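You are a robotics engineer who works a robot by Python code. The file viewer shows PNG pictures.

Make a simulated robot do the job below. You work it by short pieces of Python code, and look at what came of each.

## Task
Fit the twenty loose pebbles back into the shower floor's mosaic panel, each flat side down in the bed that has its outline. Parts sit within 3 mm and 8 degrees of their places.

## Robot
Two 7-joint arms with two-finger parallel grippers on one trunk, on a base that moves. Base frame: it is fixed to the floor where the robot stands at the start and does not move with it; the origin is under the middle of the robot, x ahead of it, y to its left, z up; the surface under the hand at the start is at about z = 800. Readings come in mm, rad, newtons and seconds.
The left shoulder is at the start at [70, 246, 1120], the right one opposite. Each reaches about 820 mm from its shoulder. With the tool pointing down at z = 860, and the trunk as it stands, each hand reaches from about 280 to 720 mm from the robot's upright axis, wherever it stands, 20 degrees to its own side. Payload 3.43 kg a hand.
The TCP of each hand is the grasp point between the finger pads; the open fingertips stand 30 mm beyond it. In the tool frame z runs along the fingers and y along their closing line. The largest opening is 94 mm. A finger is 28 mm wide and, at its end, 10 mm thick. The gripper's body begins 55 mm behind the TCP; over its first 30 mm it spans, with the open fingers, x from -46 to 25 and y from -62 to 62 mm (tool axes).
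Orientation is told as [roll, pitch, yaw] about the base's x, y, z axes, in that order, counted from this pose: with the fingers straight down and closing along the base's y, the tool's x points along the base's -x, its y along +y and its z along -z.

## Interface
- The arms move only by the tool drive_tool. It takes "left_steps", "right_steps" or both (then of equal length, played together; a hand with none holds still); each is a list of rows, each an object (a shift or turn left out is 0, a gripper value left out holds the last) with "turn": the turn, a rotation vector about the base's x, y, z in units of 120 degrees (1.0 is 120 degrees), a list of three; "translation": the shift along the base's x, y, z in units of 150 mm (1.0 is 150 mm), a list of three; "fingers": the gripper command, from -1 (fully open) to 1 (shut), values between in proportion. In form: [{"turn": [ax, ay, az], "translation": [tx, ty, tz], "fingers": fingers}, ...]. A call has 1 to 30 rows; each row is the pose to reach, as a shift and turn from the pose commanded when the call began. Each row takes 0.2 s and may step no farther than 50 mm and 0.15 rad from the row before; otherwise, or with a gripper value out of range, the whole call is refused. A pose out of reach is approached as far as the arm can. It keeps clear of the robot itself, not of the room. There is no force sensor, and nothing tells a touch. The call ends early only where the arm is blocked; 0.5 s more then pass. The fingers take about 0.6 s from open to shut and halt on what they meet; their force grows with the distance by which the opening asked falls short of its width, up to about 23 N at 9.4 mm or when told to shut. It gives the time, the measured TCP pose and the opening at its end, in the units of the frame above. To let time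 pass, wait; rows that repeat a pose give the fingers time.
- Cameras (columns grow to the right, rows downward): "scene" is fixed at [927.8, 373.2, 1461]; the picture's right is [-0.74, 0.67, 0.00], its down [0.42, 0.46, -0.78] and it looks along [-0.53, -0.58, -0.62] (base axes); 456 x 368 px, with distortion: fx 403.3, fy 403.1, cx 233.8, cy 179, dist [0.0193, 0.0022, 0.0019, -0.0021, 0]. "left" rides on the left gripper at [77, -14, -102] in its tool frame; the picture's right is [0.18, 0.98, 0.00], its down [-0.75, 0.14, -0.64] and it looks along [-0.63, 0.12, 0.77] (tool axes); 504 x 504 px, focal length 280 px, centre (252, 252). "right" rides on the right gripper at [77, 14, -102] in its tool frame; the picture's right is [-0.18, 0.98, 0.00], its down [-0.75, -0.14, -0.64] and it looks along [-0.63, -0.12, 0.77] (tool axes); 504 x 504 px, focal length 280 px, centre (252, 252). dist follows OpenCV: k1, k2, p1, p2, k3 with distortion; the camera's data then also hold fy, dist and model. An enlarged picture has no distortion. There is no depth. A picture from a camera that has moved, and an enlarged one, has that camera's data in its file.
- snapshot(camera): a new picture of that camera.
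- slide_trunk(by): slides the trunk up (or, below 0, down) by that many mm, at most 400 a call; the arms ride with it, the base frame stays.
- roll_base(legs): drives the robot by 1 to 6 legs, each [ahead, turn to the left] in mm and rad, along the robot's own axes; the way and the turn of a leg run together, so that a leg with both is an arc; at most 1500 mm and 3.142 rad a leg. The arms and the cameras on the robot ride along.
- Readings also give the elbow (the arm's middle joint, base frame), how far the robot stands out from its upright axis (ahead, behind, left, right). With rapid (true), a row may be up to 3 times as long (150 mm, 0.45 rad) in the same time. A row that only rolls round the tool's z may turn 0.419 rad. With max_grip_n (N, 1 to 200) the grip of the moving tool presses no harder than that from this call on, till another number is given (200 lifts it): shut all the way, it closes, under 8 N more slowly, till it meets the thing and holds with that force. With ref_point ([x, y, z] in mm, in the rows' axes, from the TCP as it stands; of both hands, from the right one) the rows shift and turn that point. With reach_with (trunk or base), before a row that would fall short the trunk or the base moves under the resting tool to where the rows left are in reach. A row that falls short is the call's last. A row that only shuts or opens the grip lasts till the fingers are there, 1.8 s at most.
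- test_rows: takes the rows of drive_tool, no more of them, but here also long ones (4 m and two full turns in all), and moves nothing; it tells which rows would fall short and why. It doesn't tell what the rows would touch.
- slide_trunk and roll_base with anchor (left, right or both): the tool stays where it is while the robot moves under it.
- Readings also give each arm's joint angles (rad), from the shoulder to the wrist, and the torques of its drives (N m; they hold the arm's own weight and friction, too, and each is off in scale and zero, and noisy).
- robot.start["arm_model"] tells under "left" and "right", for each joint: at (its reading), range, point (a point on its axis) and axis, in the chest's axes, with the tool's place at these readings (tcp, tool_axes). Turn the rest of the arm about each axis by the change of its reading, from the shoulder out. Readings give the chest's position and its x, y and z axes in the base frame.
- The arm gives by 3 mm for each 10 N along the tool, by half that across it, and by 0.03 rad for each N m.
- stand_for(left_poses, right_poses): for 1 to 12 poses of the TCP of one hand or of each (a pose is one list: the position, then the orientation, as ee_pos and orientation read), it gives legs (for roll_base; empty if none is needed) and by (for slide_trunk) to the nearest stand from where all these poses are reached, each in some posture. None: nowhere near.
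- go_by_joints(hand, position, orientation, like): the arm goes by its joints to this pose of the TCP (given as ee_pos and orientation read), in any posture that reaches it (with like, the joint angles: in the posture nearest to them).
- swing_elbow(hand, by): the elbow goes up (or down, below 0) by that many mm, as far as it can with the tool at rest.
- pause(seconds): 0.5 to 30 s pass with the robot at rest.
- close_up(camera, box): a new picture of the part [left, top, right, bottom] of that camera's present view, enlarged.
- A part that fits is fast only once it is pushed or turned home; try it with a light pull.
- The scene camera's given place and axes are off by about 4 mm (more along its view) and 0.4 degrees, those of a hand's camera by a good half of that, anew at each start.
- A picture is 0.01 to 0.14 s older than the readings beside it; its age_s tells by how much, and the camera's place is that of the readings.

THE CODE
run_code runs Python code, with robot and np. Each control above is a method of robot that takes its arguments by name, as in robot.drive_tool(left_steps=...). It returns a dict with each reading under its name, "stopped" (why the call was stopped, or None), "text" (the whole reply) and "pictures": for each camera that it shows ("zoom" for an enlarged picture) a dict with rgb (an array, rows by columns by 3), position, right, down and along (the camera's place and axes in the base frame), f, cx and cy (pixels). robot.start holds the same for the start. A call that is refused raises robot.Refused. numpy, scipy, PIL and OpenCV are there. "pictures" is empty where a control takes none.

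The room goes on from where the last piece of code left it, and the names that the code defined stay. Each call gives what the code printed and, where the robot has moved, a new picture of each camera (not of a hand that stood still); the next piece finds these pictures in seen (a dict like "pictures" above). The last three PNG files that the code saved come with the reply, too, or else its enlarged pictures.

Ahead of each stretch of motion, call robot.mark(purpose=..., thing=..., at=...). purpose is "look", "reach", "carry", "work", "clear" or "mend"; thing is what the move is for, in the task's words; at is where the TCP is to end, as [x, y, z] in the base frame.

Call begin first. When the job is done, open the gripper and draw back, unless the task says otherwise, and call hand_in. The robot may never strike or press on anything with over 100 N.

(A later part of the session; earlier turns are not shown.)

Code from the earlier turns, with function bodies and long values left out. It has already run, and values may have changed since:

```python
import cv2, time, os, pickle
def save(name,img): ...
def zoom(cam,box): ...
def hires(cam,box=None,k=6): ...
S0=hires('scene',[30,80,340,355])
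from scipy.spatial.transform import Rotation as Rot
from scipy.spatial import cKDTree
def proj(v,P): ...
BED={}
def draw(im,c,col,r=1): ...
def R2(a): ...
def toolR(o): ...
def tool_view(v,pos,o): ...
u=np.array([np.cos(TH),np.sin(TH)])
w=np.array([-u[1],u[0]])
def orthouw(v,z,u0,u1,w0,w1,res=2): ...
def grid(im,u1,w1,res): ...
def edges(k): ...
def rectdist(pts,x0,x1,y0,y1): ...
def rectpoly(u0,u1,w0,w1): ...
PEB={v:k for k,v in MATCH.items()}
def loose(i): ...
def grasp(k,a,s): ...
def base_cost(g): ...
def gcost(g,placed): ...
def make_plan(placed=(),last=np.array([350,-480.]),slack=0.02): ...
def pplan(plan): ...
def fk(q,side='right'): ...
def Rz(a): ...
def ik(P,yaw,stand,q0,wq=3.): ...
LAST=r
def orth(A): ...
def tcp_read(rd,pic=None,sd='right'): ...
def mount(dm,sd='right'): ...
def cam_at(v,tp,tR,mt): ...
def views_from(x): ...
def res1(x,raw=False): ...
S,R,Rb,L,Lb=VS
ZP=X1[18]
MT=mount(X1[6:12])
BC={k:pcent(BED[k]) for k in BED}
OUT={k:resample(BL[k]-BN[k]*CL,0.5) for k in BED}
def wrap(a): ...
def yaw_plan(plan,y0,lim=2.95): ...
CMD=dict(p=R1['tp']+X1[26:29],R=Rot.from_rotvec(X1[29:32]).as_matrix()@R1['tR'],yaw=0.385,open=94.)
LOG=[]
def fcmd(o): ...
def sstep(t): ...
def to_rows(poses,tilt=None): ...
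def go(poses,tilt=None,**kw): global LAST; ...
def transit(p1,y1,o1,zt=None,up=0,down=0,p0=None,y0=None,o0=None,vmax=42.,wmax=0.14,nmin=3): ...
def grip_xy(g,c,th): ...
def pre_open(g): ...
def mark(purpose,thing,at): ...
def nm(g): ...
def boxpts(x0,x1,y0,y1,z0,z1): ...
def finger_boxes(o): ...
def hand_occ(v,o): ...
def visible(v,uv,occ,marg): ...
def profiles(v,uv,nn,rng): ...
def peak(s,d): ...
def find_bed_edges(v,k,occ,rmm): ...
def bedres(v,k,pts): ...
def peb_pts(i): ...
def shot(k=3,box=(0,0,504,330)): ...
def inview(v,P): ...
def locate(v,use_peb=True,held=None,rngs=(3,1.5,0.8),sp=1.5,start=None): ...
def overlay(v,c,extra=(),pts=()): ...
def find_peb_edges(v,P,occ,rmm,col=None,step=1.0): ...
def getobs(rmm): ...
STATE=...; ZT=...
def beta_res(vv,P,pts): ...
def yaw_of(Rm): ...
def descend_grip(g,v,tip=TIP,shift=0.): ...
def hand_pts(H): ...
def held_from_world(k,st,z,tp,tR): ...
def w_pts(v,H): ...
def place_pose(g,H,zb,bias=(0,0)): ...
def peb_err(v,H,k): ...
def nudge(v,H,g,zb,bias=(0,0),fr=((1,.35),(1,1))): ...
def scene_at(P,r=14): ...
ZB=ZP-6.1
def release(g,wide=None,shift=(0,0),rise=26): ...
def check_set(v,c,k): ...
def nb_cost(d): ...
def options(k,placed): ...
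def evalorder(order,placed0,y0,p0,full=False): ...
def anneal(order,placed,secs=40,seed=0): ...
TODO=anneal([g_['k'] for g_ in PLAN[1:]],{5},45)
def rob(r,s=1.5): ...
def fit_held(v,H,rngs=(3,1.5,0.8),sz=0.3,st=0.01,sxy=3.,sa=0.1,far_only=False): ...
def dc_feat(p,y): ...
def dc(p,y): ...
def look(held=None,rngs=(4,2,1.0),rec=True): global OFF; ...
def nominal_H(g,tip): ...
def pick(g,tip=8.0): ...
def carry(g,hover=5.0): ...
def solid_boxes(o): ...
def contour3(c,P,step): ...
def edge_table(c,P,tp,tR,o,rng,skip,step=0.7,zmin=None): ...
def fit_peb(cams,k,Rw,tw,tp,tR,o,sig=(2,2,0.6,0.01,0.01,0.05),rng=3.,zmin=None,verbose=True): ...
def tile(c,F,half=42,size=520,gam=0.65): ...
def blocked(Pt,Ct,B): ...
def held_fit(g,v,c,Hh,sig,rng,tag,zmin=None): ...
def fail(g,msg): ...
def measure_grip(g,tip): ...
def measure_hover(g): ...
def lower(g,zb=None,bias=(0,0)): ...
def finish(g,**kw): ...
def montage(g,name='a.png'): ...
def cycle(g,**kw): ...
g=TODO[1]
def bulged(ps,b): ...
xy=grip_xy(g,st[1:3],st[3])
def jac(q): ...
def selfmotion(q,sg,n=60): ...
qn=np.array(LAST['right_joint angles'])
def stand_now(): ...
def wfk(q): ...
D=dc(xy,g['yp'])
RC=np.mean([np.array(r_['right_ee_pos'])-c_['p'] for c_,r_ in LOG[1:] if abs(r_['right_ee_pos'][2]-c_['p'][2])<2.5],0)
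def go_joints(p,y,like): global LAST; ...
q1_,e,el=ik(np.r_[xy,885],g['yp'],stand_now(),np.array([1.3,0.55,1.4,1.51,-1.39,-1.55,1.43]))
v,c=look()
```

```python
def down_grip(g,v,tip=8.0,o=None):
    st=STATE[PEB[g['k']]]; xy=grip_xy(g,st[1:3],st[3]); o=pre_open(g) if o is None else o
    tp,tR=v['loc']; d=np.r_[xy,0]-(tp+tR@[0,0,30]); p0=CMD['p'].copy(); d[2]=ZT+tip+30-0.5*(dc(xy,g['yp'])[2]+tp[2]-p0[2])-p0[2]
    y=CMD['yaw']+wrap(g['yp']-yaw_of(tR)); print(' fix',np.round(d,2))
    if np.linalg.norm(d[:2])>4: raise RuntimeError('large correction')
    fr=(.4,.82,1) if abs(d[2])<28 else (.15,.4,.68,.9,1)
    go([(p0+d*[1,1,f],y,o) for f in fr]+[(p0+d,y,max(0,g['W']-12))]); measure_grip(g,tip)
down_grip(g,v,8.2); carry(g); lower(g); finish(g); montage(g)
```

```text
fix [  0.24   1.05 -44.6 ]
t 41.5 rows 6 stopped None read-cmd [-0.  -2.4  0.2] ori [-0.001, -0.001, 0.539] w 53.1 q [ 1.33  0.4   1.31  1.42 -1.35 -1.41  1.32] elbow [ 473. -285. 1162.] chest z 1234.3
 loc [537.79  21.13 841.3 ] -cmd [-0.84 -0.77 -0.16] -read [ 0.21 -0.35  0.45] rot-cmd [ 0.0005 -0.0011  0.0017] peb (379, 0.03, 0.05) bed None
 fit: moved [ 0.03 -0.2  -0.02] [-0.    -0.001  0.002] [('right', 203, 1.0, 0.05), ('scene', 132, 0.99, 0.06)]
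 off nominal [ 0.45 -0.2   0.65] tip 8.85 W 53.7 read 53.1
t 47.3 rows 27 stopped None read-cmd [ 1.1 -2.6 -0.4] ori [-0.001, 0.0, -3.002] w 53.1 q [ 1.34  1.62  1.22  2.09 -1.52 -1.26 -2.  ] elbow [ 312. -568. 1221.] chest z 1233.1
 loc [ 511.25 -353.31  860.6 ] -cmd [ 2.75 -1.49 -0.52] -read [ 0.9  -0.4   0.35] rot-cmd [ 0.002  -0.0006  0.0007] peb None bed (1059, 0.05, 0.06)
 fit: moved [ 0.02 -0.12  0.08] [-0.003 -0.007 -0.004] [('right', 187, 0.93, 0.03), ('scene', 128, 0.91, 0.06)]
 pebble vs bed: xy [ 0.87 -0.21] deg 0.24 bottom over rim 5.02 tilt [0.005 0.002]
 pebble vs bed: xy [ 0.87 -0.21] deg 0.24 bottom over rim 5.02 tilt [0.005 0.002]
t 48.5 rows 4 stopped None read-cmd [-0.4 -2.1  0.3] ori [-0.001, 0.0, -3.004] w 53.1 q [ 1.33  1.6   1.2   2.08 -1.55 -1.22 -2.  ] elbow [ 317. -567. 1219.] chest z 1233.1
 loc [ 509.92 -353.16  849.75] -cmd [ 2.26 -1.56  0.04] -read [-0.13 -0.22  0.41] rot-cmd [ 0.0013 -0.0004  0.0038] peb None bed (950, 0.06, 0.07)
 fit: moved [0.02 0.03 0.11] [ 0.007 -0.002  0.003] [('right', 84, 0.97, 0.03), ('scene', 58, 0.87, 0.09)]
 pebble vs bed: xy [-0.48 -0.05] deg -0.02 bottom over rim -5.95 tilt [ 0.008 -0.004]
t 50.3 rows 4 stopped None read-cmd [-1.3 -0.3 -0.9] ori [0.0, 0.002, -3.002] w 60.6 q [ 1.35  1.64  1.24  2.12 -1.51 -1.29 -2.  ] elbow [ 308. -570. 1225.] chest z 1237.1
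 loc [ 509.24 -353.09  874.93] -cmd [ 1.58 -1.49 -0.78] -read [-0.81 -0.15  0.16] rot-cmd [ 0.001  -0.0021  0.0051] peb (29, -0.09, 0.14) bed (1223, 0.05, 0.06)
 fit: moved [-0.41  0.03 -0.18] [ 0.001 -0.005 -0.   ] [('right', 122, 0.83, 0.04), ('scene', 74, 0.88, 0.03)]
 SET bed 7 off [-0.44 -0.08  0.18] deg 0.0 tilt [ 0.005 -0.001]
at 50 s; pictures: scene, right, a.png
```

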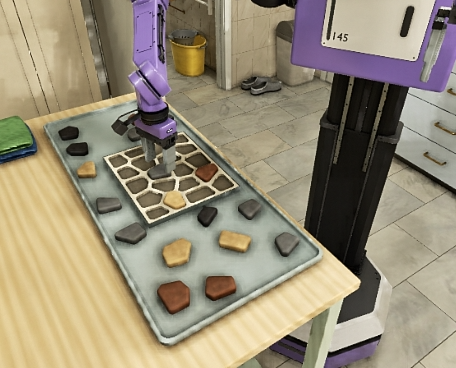

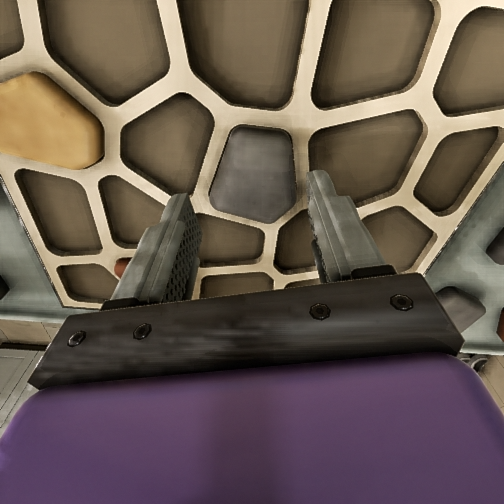

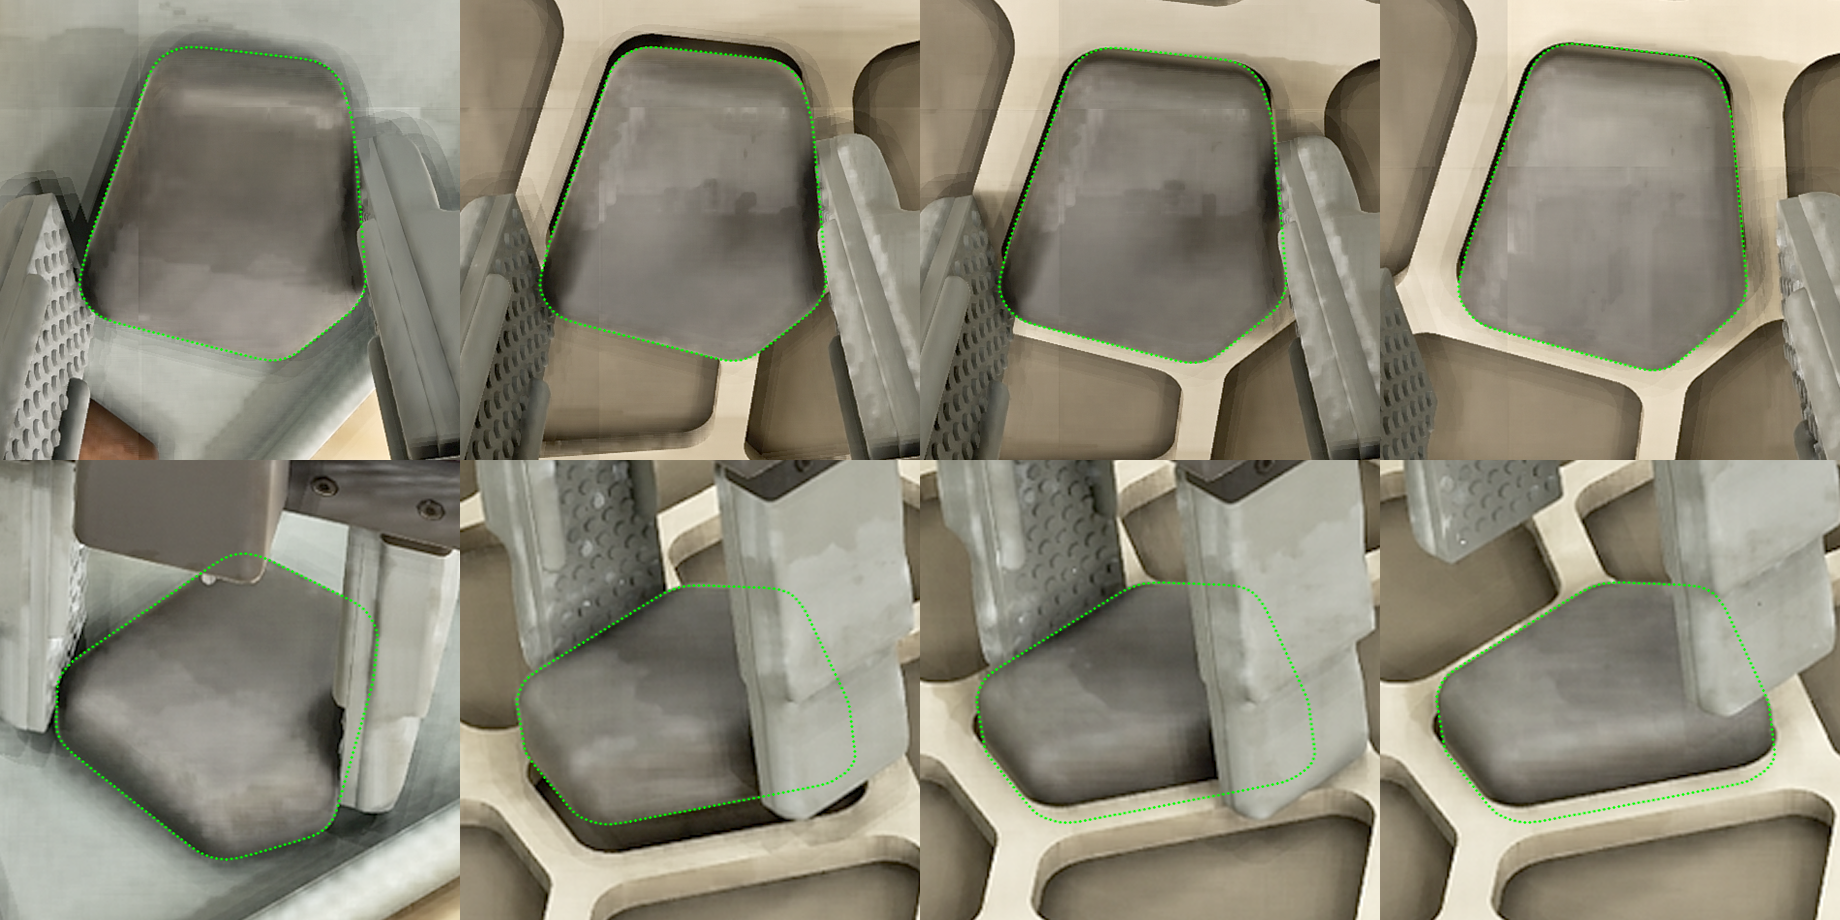

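```python
def run_path(make):
    """test the rows, then drive them; brisk wrist turn if the drive takes it"""
    global FAST
    for wm in([0.21] if FAST else [])+[0.14]:
        ps=make(wm)
        if len(ps)>30: ps=make(0.149)
        tr=robot.test_rows(right_steps=to_rows(ps)[0])['text']
        if 'every row is in reach' not in tr: print(tr); raise RuntimeError('reach')
        try: return go(ps)
        except robot.Refused as e:
            print('refused',e); FAST=False
            if wm<0.2: raise
FAST=True
def pick(g,tip=7.8):
    i=PEB[g['k']]; st=STATE[i]; xy=grip_xy(g,st[1:3],st[3]); o=pre_open(g); D=dc(xy,g['yp'])
    direct=o>=g['W']+12 and g['marg']>=6 and not g['tight']; pg=np.r_[xy,ZT+tip+30]-D; shut=max(0,g['W']-12)
    mark('reach',nm(g),pg+D)
    run_path(lambda wm:transit(pg if direct else np.r_[pg[:2],862],g['yp'],o,zt=884,down=3 if direct else 1,wmax=wm)+([(pg,g['yp'],shut)] if direct else []))
    if direct: measure_grip(g,tip)
    else: v,c=look(); down_grip(g,v,tip)
def carry(g,hover=5.0,bias=(0,0)):
    pt,y=place_pose(g,g['H'],ZP+hover,np.array(bias,float)); D=dc(pt,y); mark('carry',nm(g),pt-[0,0,hover+6])
    run_path(lambda wm:transit(pt-D,y,CMD['open'],zt=888,up=2,down=3,wmax=wm)); measure_hover(g)
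g=TODO[2]; cycle(g)
```

```text
== bed 15 pebble 11
t 53.3 rows 12 stopped None read-cmd [ 0.6 -0.3 -0.3] ori [0.001, 0.0, 3.1] w 45.6 q [ 1.28  0.91  1.4   1.33 -1.28 -1.35 -1.88] elbow [ 449. -427. 1173.] chest z 1235.3
 loc [ 677.64 -222.07  840.07] -cmd [ 2.48 -0.56 -0.66] -read [ 0.53  1.12 -0.13] rot-cmd [-0.0021  0.0002  0.0004] peb (201, 0.04, 0.09) bed (10, 0.08, 0.14)
 fit: moved [-0.12 -0.23  0.12] [-0.001 -0.01  -0.002] [('right', 159, 0.91, 0.06), ('scene', 109, 0.98, 0.1)]
 off nominal [-0.67 -0.23 -0.03] tip 7.77 W 46.9 read 45.6
refused row 5 steps farther than a row can; nothing moved
t 57.7 rows 20 stopped None read-cmd [-0.7 -1.2  1.3] ori [0.002, 0.002, 1.406] w 45.6 q [ 1.36  1.32  1.11  2.34 -1.71 -1.37  0.51] elbow [ 382. -522. 1199.] chest z 1232.8
 loc [ 422.06 -223.5   860.23] -cmd [-0.41 -1.71  0.08] -read [-0.57  0.08  0.33] rot-cmd [-0.0034  0.0019  0.0011] peb (28, -0.11, 0.11) bed (406, 0.05, 0.05)
 fit: moved [ 0.28  0.08 -0.48] [-0.002  0.008 -0.   ] [('right', 164, 0.95, 0.05), ('scene', 133, 0.97, 0.05)]
 pebble vs bed: xy [-0.8  -0.37] deg 0.09 bottom over rim 6.28 tilt [0.002 0.001]
 pebble vs bed: xy [-0.8  -0.37] deg 0.09 bottom over rim 6.28 tilt [0.002 0.001]
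t 58.9 rows 4 stopped None read-cmd [ 1.  -0.1  2.9] ori [0.006, 0.002, 1.409] w 45.6 q [ 1.35  1.3   1.1   2.31 -1.73 -1.34  0.5 ] elbow [ 390. -518. 1193.] chest z 1232.5
 loc [ 423.83 -223.45  850.21] -cmd [ 0.57 -2.03  2.75] -read [ 0.57 -0.27  2.22] rot-cmd [-0.0009  0.0061  0.0051] peb None bed (345, 0.05, 0.06)
 fit: moved [-0.36 -0.04  0.16] [0.001 0.002 0.   ] [('right', 87, 1.0, 0.04), ('scene', 58, 0.98, 0.11)]
 pebble vs bed: xy [0.9  0.09] deg 0.2 bottom over rim -3.87 tilt [0.006 0.001]
Traceback (most recent call last):
  File "code51", line 25, in <module>
    g=TODO[2]; cycle(g)
               ~~~~~^^^
  File "code45", line 3, in cycle
    print('== bed',g['k'],'pebble',PEB[g['k']]); pick(g,**kw); carry(g); lower(g); finish(g); montage(g)
                                                                         ~~~~~^^^
  File "code44", line 23, in lower
    if t[2]>max(zb,ZB)+1.2 or np.abs(H3['x'][:3]).max()>1.2 or abs(H3['x'][4])>0.04: fail(g,'check the seat')
                                                                                     ~~~~^^^^^^^^^^^^^^^^^^^^
  File "code44", line 10, in fail
    def fail(g,msg): montage(g); raise RuntimeError(msg)
                                 ^^^^^^^^^^^^^^^^^^^^^^^
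RuntimeError: check the seat
at 59 s; pictures: scene, right, a.png
```

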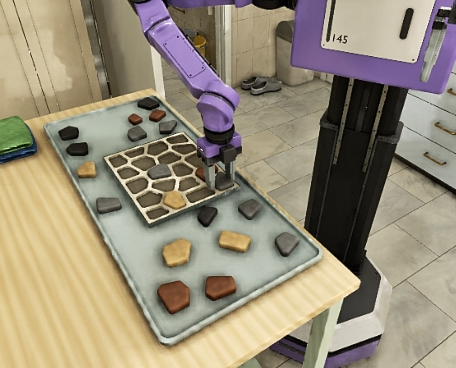

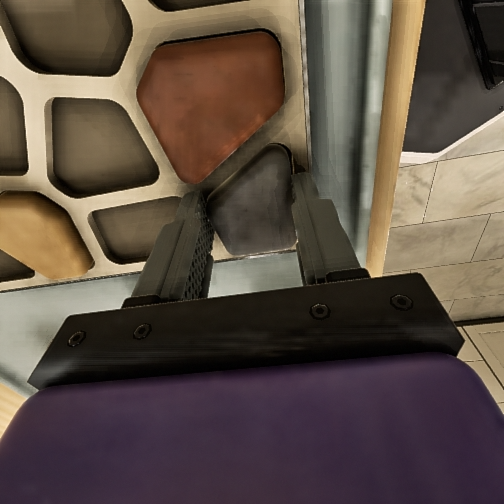

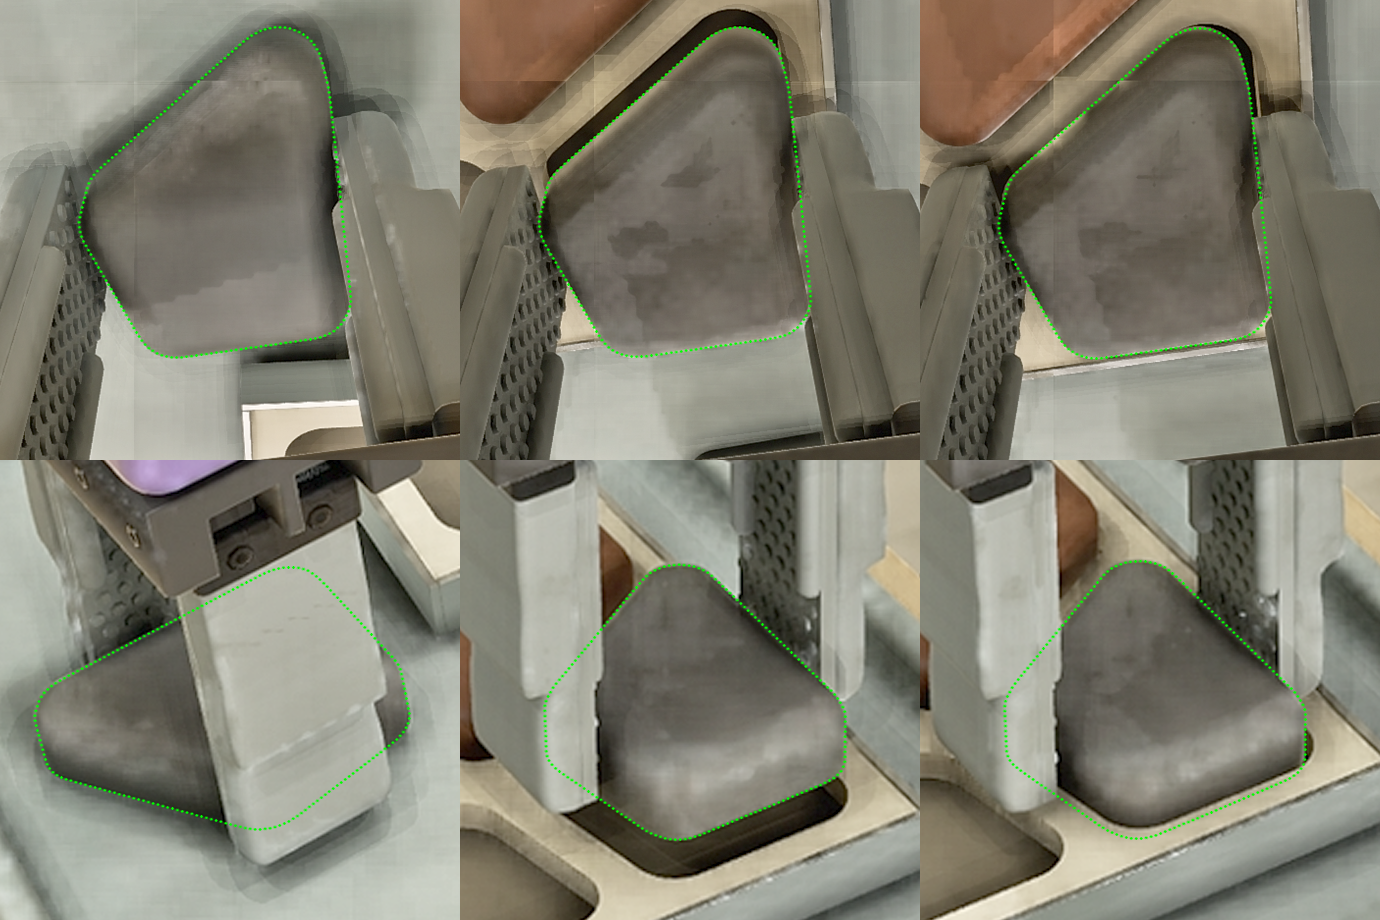

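```python
print(LAST['right_joint torques'],LOG[-2][1]['right_joint torques'])
V6=hires('right',[168,100,336,268],6); save('a.png',255*(V6['rgb']/255.)**0.6)
uv=proj(dict(S,f=403.3,cx=233.8,cy=179.),np.array([405,-215,818.]))
z=zoom('scene',[uv[0]-25,uv[1]-20,uv[0]+25,uv[1]+20]); save('b.png',cv2.resize(z['rgb'],None,fx=3,fy=3,interpolation=cv2.INTER_CUBIC))
tp,tR=g['v3']['loc']; o=g['v3']['o']
for s in(1,-1):
    P=np.array([[x,s*(o/2+y),30] for x in(-14,14) for y in(0,10)])@tR.T+tp; print(s,np.round(np.c_[P[:,:2]@u,P[:,:2]@w,P[:,2]-ZP],1).tolist())
    print('  to red',cKDTree(OUT[16]+BC[16]).query(P[:,:2])[0])
```

```text
[6.68, 0.21, 4.25, 2.0, 0.07, 0.18, -0.05] [7.44, 0.63, 5.59, 2.51, -0.11, 0.04, -0.05]
1 [[431.4, -138.1, 3.7], [421.4, -138.1, 3.7], [431.4, -166.1, 3.7], [421.4, -166.1, 3.8]]
  to red [51.2078 56.3612 27.2338 32.4269]
-1 [[477.0, -138.0, 3.4], [487.0, -138.0, 3.3], [477.0, -166.0, 3.4], [487.0, -166.0, 3.4]]
  to red [33.0276 33.9287  5.0543  7.7693]
at 59 s; pictures: a.png, b.png
```

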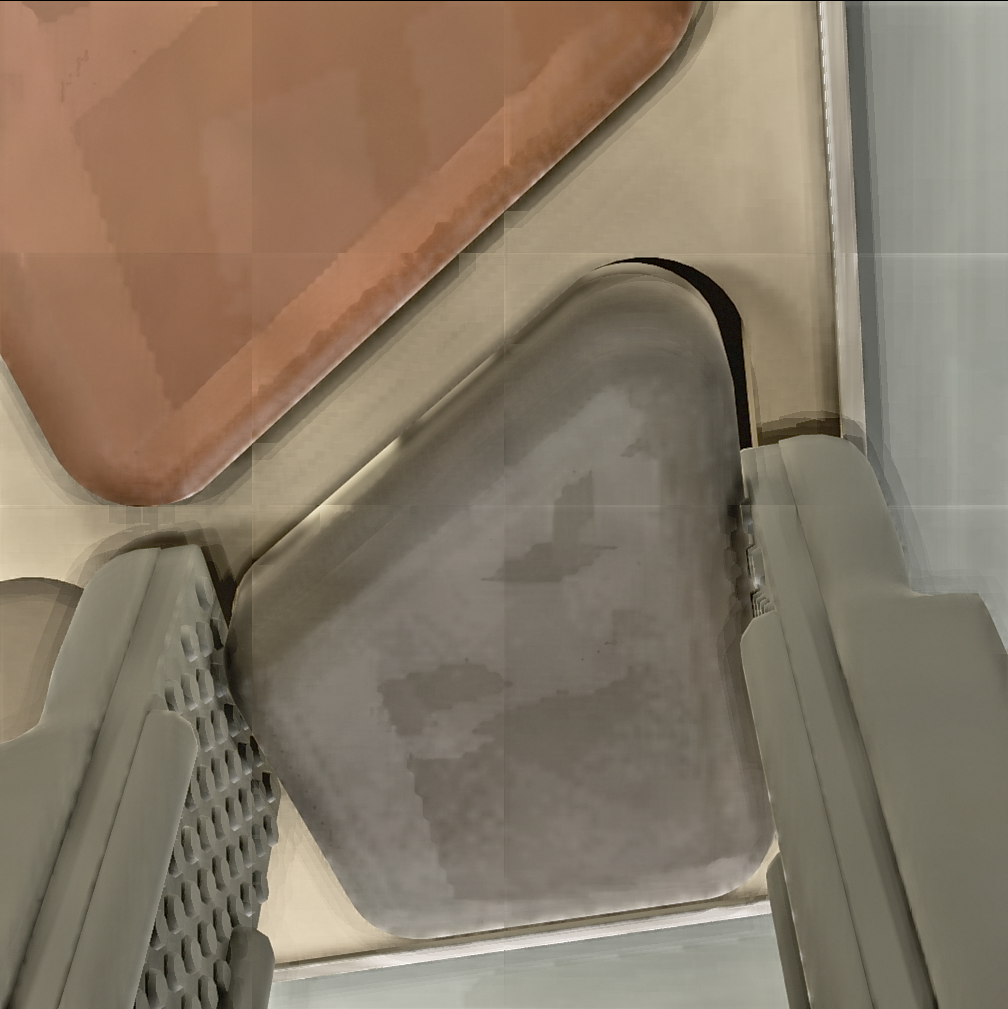

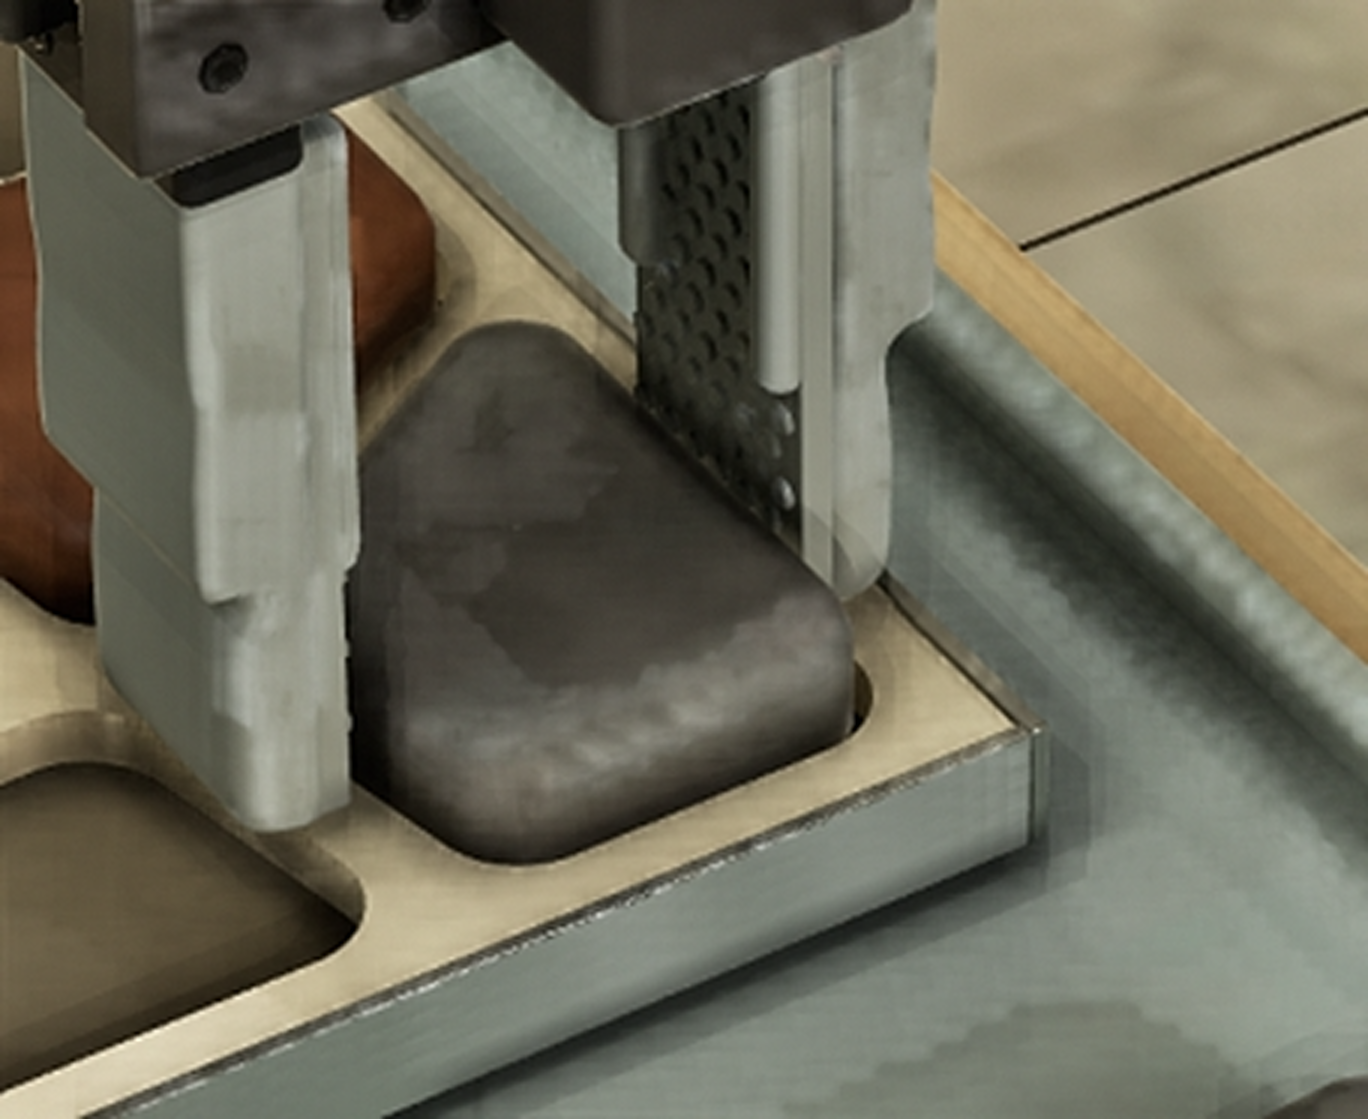

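```python
def settle(g,zb=None,bias=(0,0)):
    zb=ZB if zb is None else zb
    go(nudge(g['v3'],g['H3'],g,zb,np.array(bias,float),fr=((1,1),)))
    v,c=look(g['H3'],rec=False); H3=held_fit(g,v,c,g['H3'],(0.8,0.4,0.5,.01,.02,.015),2,'im3',zmin=ZP+1.2); t,a=peb_err(v,H3,g['k']); g['v3']=v; g['H3']=H3
    return t
t=settle(g)
if t[2]<ZB+1.3: finish(g)
montage(g)
```

```text
pebble vs bed: xy [0.9  0.09] deg 0.2 bottom over rim -3.87 tilt [0.006 0.001]
t 59.7 rows 1 stopped None read-cmd [2.1 0.  5.1] ori [0.009, -0.001, 1.409] w 45.6 q [ 1.35  1.3   1.1   2.3  -1.72 -1.33  0.49] elbow [ 390. -518. 1193.] chest z 1232.4
t: 59.7
left_ee_pos: [329.0, 199.7, 1232.5]
left_orientation: [0.0, -0.002, 0.384]
left_gripper_width: 93.9
left_joint angles: [2.552, 0.859, 1.1, 2.063, 1.618, 1.93, -2.709]
left_joint torques: [10.6, -2.39, 5.3, -7.31, -0.05, 0.17, 0.06]
left_elbow: [52.2, 388.9, 1399.0]
right_ee_pos: [424.4, -221.5, 850.3]
right_orientation: [0.009, -0.001, 1.409]
right_gripper_width: 45.6
right_joint angles: [1.351, 1.295, 1.103, 2.304, -1.724, -1.332, 0.49]
right_joint torques: [5.01, 0.49, 2.73, 1.8, -0.13, 0.53, 0.29]
right_elbow: [389.8, -517.8, 1193.3]
right joints allow a turn about the tool's z of: [2.443, -3.491]
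trunk travel left (down, up): [-815.0, 25.0]
robot x, y, heading: [37.8, -99.0, 0.384]
stands out: [437.0, 272.0, 522.0, 588.0]
chest position: [37.6, -100.2, 1232.4]
chest axes: [[0.9277, 0.3733, 0.0008], [-0.3733, 0.9277, -0.0001], [-0.0008, -0.0002, 1.0]]
Traceback (most recent call last):
  File "code53", line 7, in <module>
    t=settle(g)
  File "code53", line 4, in settle
    go(nudge(g['v3'],g['H3'],g,zb,np.array(bias,float),fr=((1,1),)))
    ~~^^^^^^^^^^^^^^^^^^^^^^^^^^^^^^^^^^^^^^^^^^^^^^^^^^^^^^^^^^^^^^
  File "code27", line 23, in go
    if r['stopped'] or np.linalg.norm(e)>5: print(r['text']); raise RuntimeError('move fell short')
                                                              ^^^^^^^^^^^^^^^^^^^^^^^^^^^^^^^^^^^^^
RuntimeError: move fell short
at 60 s; pictures: scene
```

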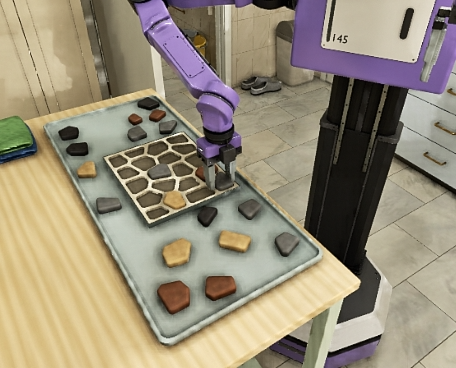

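```python
v,c=look(g['H3'],rec=False); H3=held_fit(g,v,c,g['H3'],(0.8,0.4,0.8,.01,.02,.015),2,'im3',zmin=ZP+1.2); t,a=peb_err(v,H3,g['k']); print('tip',H3['t'][2]-30)
tp,tR=v['loc']; o=v['o']; sv=scene_at([425,-225,825]); K=4
im=cv2.resize(sv['rgb'],None,fx=K,fy=K,interpolation=cv2.INTER_CUBIC)
def poly(im,c,P,col,K):
    cv2.polylines(im,[(((proj(c,P)+.5)*K-.5)*8).astype(np.int32)],True,col,1,cv2.LINE_AA,3)
for s in(1,-1):
    P=np.array([[x,s*(o/2+y),30] for x,y in((-14,0),(14,0),(14,10),(-14,10))])@tR.T+tp; poly(im,sv,P,(255,0,0),K)
    P[:,2]=ZP; poly(im,sv,P,(0,0,255),K)
poly(im,sv,np.c_[BED[15],np.full(len(BED[15]),ZP)],(0,255,0),K)
save('a.png',im[250:1250,300:1600])
im=cv2.resize(S0['rgb'][550:720,1060:1290],None,fx=5,fy=5,interpolation=cv2.INTER_CUBIC); S_=dict(S,cx=S['cx']-1060,cy=S['cy']-550)
for dz,col in((0,(0,255,0)),(4,(255,0,0)),(6,(0,0,255))): draw(im,(proj(S_,np.c_[BED[15][::3],np.full(len(BED[15][::3]),ZP-dz)])+.5)*5-.5,col,1)
save('b.png',im)
```

```text
loc [ 423.93 -223.52  850.08] -cmd [ 1.59 -2.    4.84] -read [ 1.59 -0.23  3.37] rot-cmd [0.0012 0.0088 0.0087] peb None bed (345, 0.05, 0.06)
 fit: moved [-0.06 -0.    0.02] [ 0.     0.003 -0.   ] [('right', 86, 1.0, 0.04), ('scene', 57, 0.95, 0.1)]
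 pebble vs bed: xy [0.92 0.14] deg 0.21 bottom over rim -4.01 tilt [0.009 0.002]
tip 7.459447448511071
at 60 s; pictures: a.png, b.png
```

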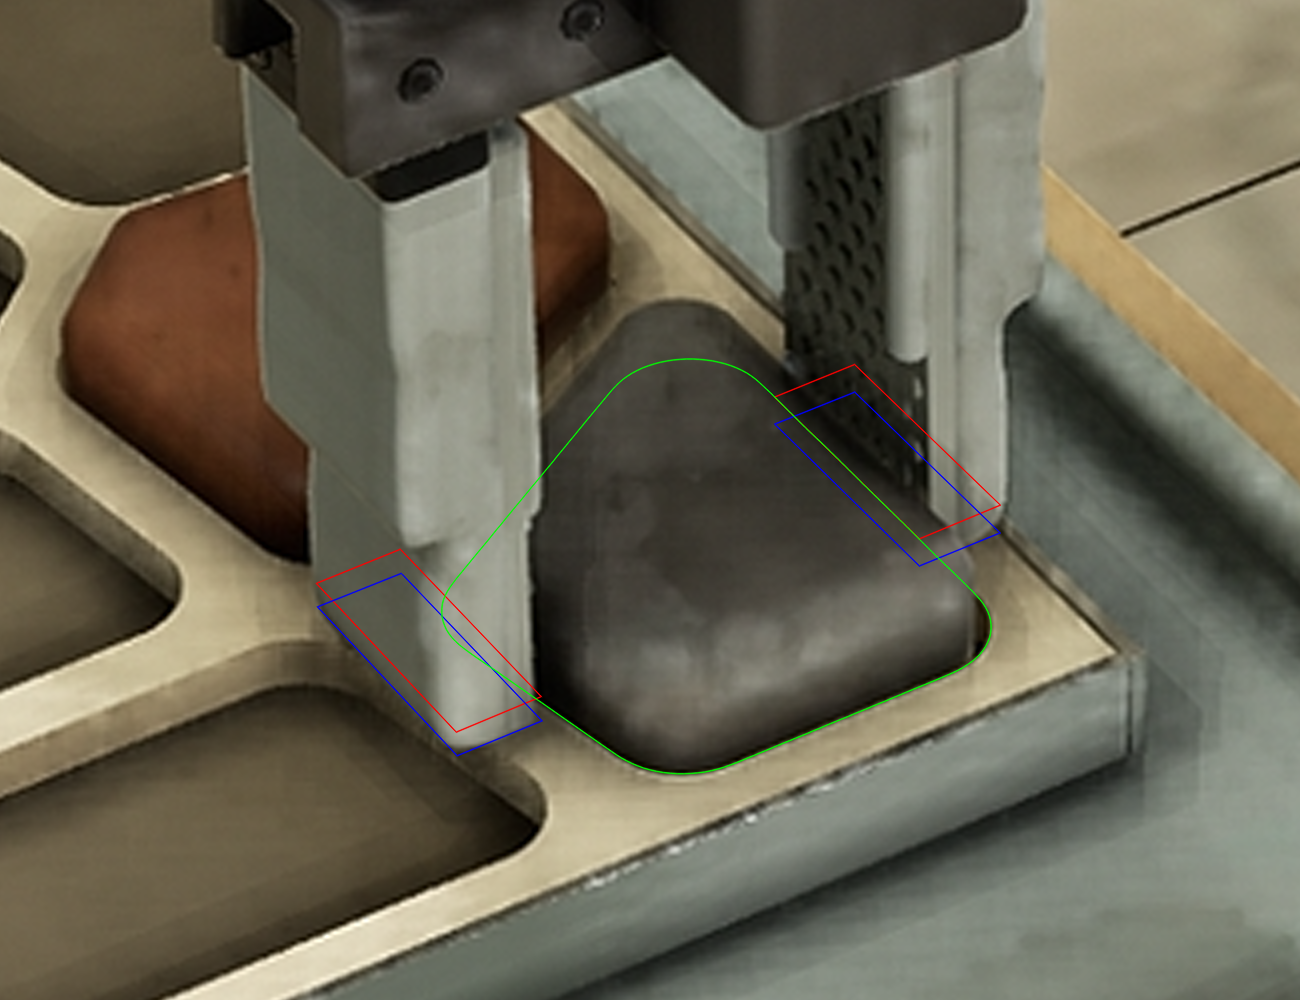

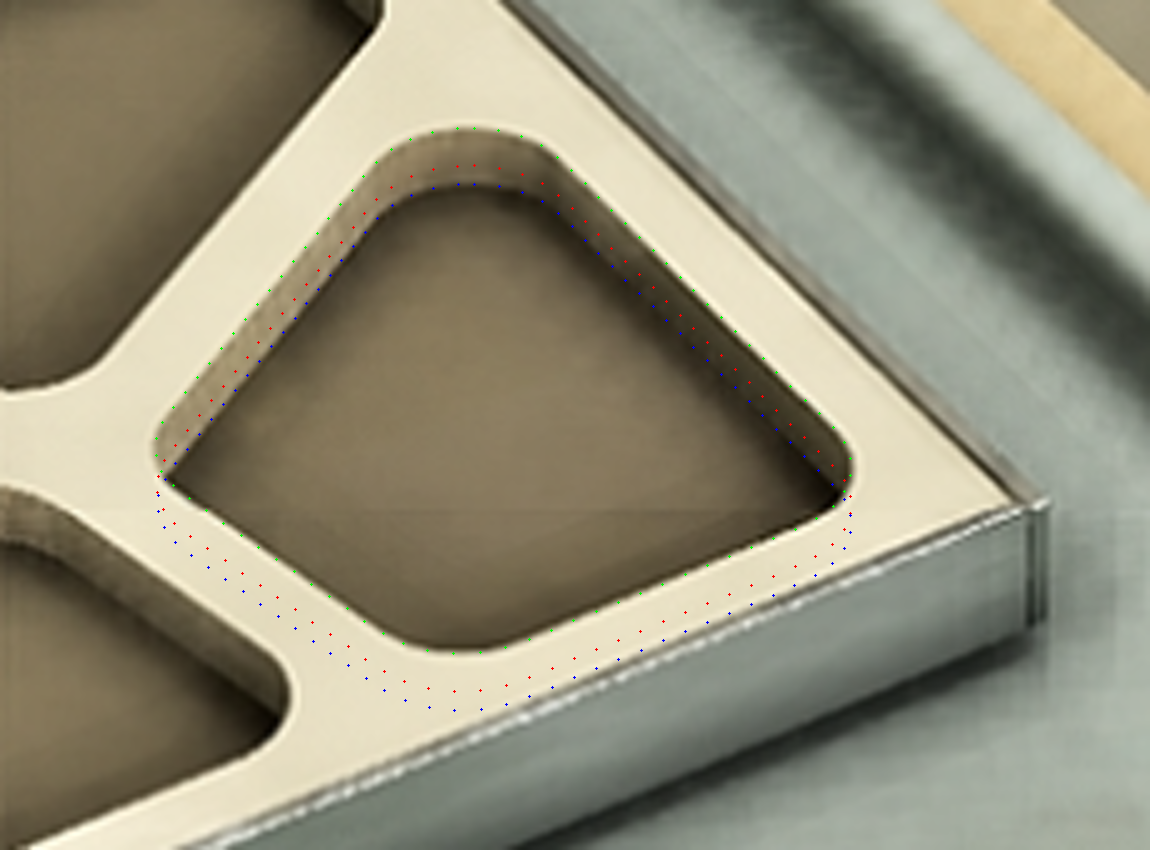

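```python
def release(g,wide=None,shift=(0,0),rise=26,ease=0.):
    p0=CMD['p']+[0,0,ease]; p=p0+[*shift,0]; y=CMD['yaw']; o=g['W']+(7 if wide is None else wide)
    mark('clear',nm(g),p+[0,0,rise])
    r=go([(p0,y,o),(p,y,o),(p+[0,0,rise*0.3],y,o),(p+[0,0,rise],y,o)])
    STATE[PEB[g['k']]]=('set',*BC[g['k']],0.)
    return r
def solid_boxes(o):
    B=[(-46,25,-62,62,-135,-55),(50,102,-18,48,-140,-82),(-18,18,-o/2-21,o/2+21,-56,-42)]
    for s in(1,-1):
        for x0,x1,a,b,z0,z1 in((-15,13.5,o/2+0.3,o/2+10,5,33.2),(-15,14.3,o/2-3,o/2+16.5,-45,11)):
            B.append((x0,x1,min(s*a,s*b),max(s*a,s*b),z0,z1))
    return np.array(B,float)
finish(g,ease=4.8); montage(g)
```

```text
t 61.0 rows 4 stopped None read-cmd [-1.4  0.4 -1.9] ori [0.0, 0.003, 1.402] w 54.1 q [ 1.41  1.34  1.11  2.37 -1.66 -1.4   0.52] elbow [ 382. -526. 1202.] chest z 1232.3
 loc [ 422.25 -223.08  874.69] -cmd [-0.09 -1.56 -1.35] -read [-0.09  0.21  0.02] rot-cmd [-0.0041  0.0004  0.0002] peb (49, 0.06, 0.06) bed (457, 0.05, 0.06)
 fit: moved [-0.19 -1.08  0.06] [-0.003  0.006 -0.015] [('right', 161, 0.96, 0.03), ('scene', 104, 0.99, 0.06)]
 SET bed 15 off [ 1.06 -0.03 -0.06] deg 0.9 tilt [0.004 0.005]
at 61 s; pictures: scene, right, a.png
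```

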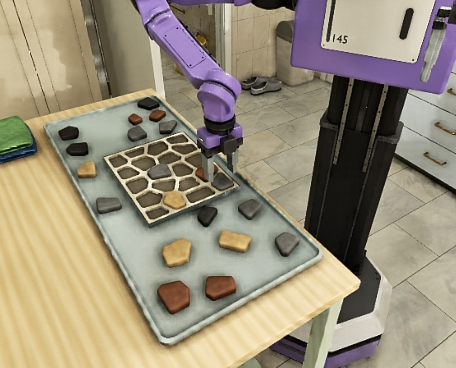

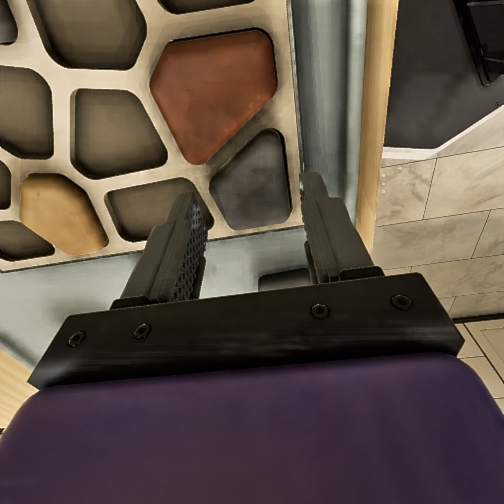

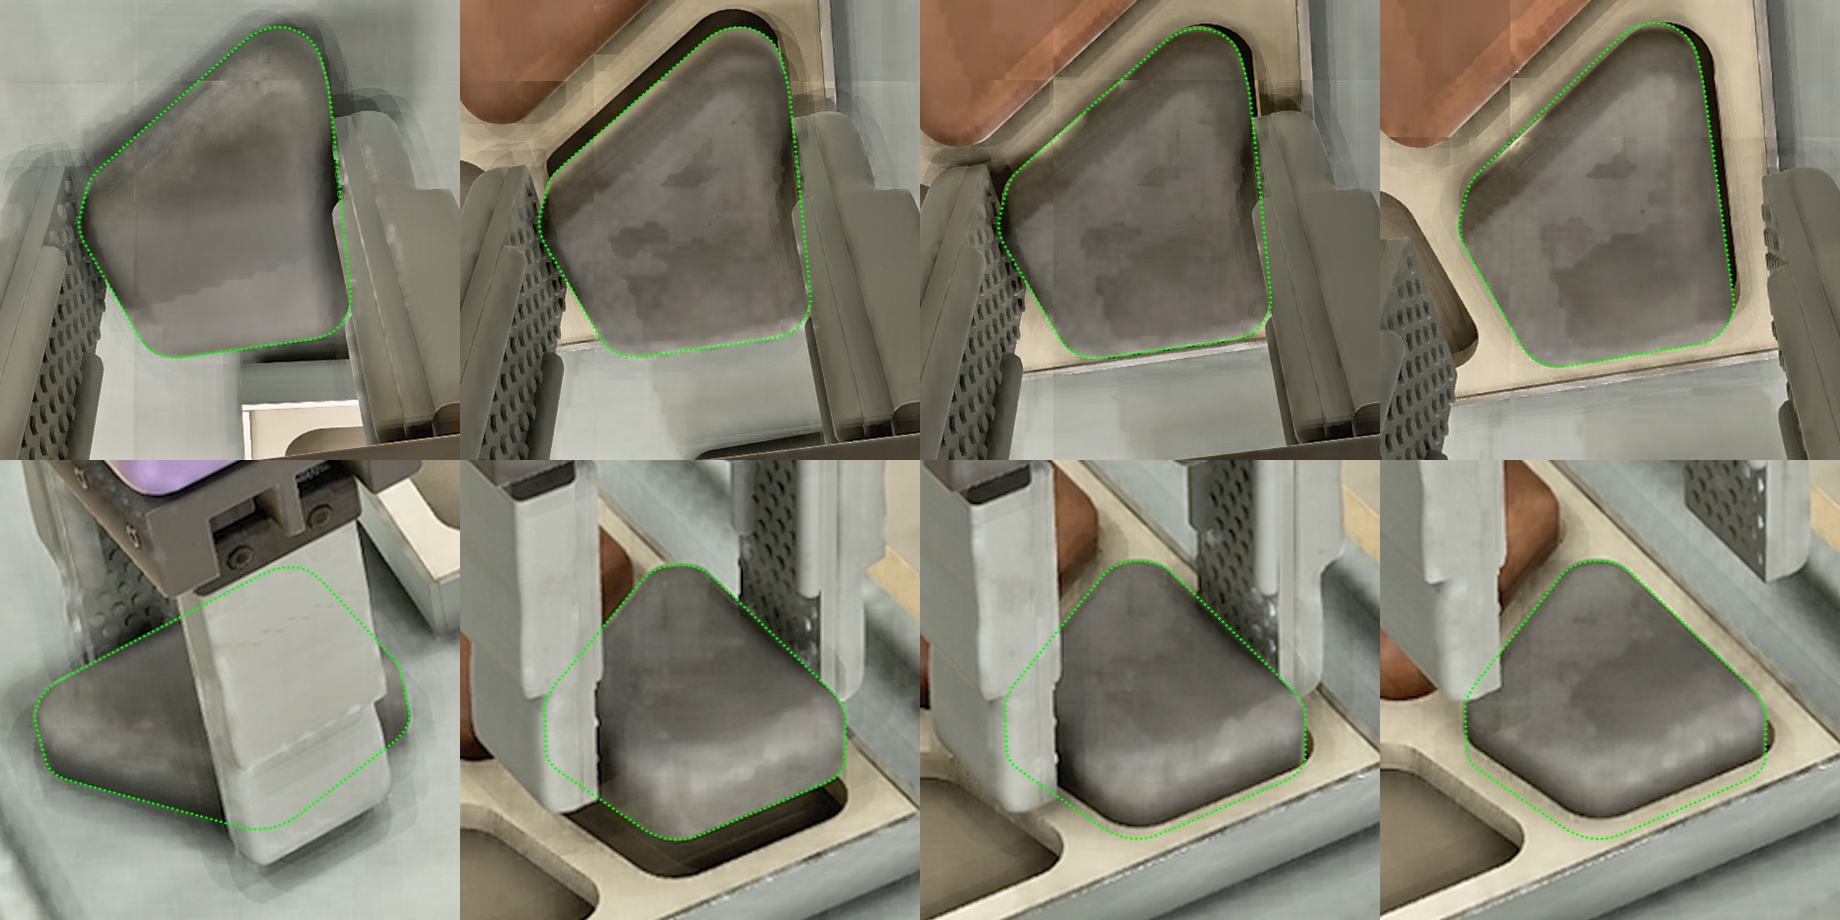

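```python
v,c=look(rec=False); tp,tR=v['loc']; o=v['o']; sv=scene_at(tp+[0,0,-15]); K=4
im=cv2.resize(sv['rgb'],None,fx=K,fy=K,interpolation=cv2.INTER_CUBIC)
V6=hires('right',[168,150,336,262],6); c6=cam_at(V6,tp,tR,MT); im6=cv2.resize((255*(V6['rgb']/255.)**0.6).astype(np.uint8),None,fx=2,fy=2,interpolation=cv2.INTER_CUBIC)
for s in(1,-1):
    for P in([[x,s*(o/2+y),33.2] for x,y in((-14,0),(14,0),(14,10),(-14,10))],[[x,s*o/2,z] for x,z in((-14,33.2),(14,33.2),(14,12),(-14,12))]):
        P=np.array(P)@tR.T+tp; poly(im,sv,P,(255,0,0),K); poly(im6,c6,P,(255,0,0),2)
save('a.png',im[300:1200,300:1550]); save('b.png',im6)
```

```text
loc [ 422.25 -223.08  874.69] -cmd [-0.09 -1.56 -1.34] -read [-0.07  0.16  0.09] rot-cmd [-0.0041  0.0004  0.0002] peb (49, 0.06, 0.07) bed (457, 0.05, 0.06)
at 61 s; pictures: a.png
```

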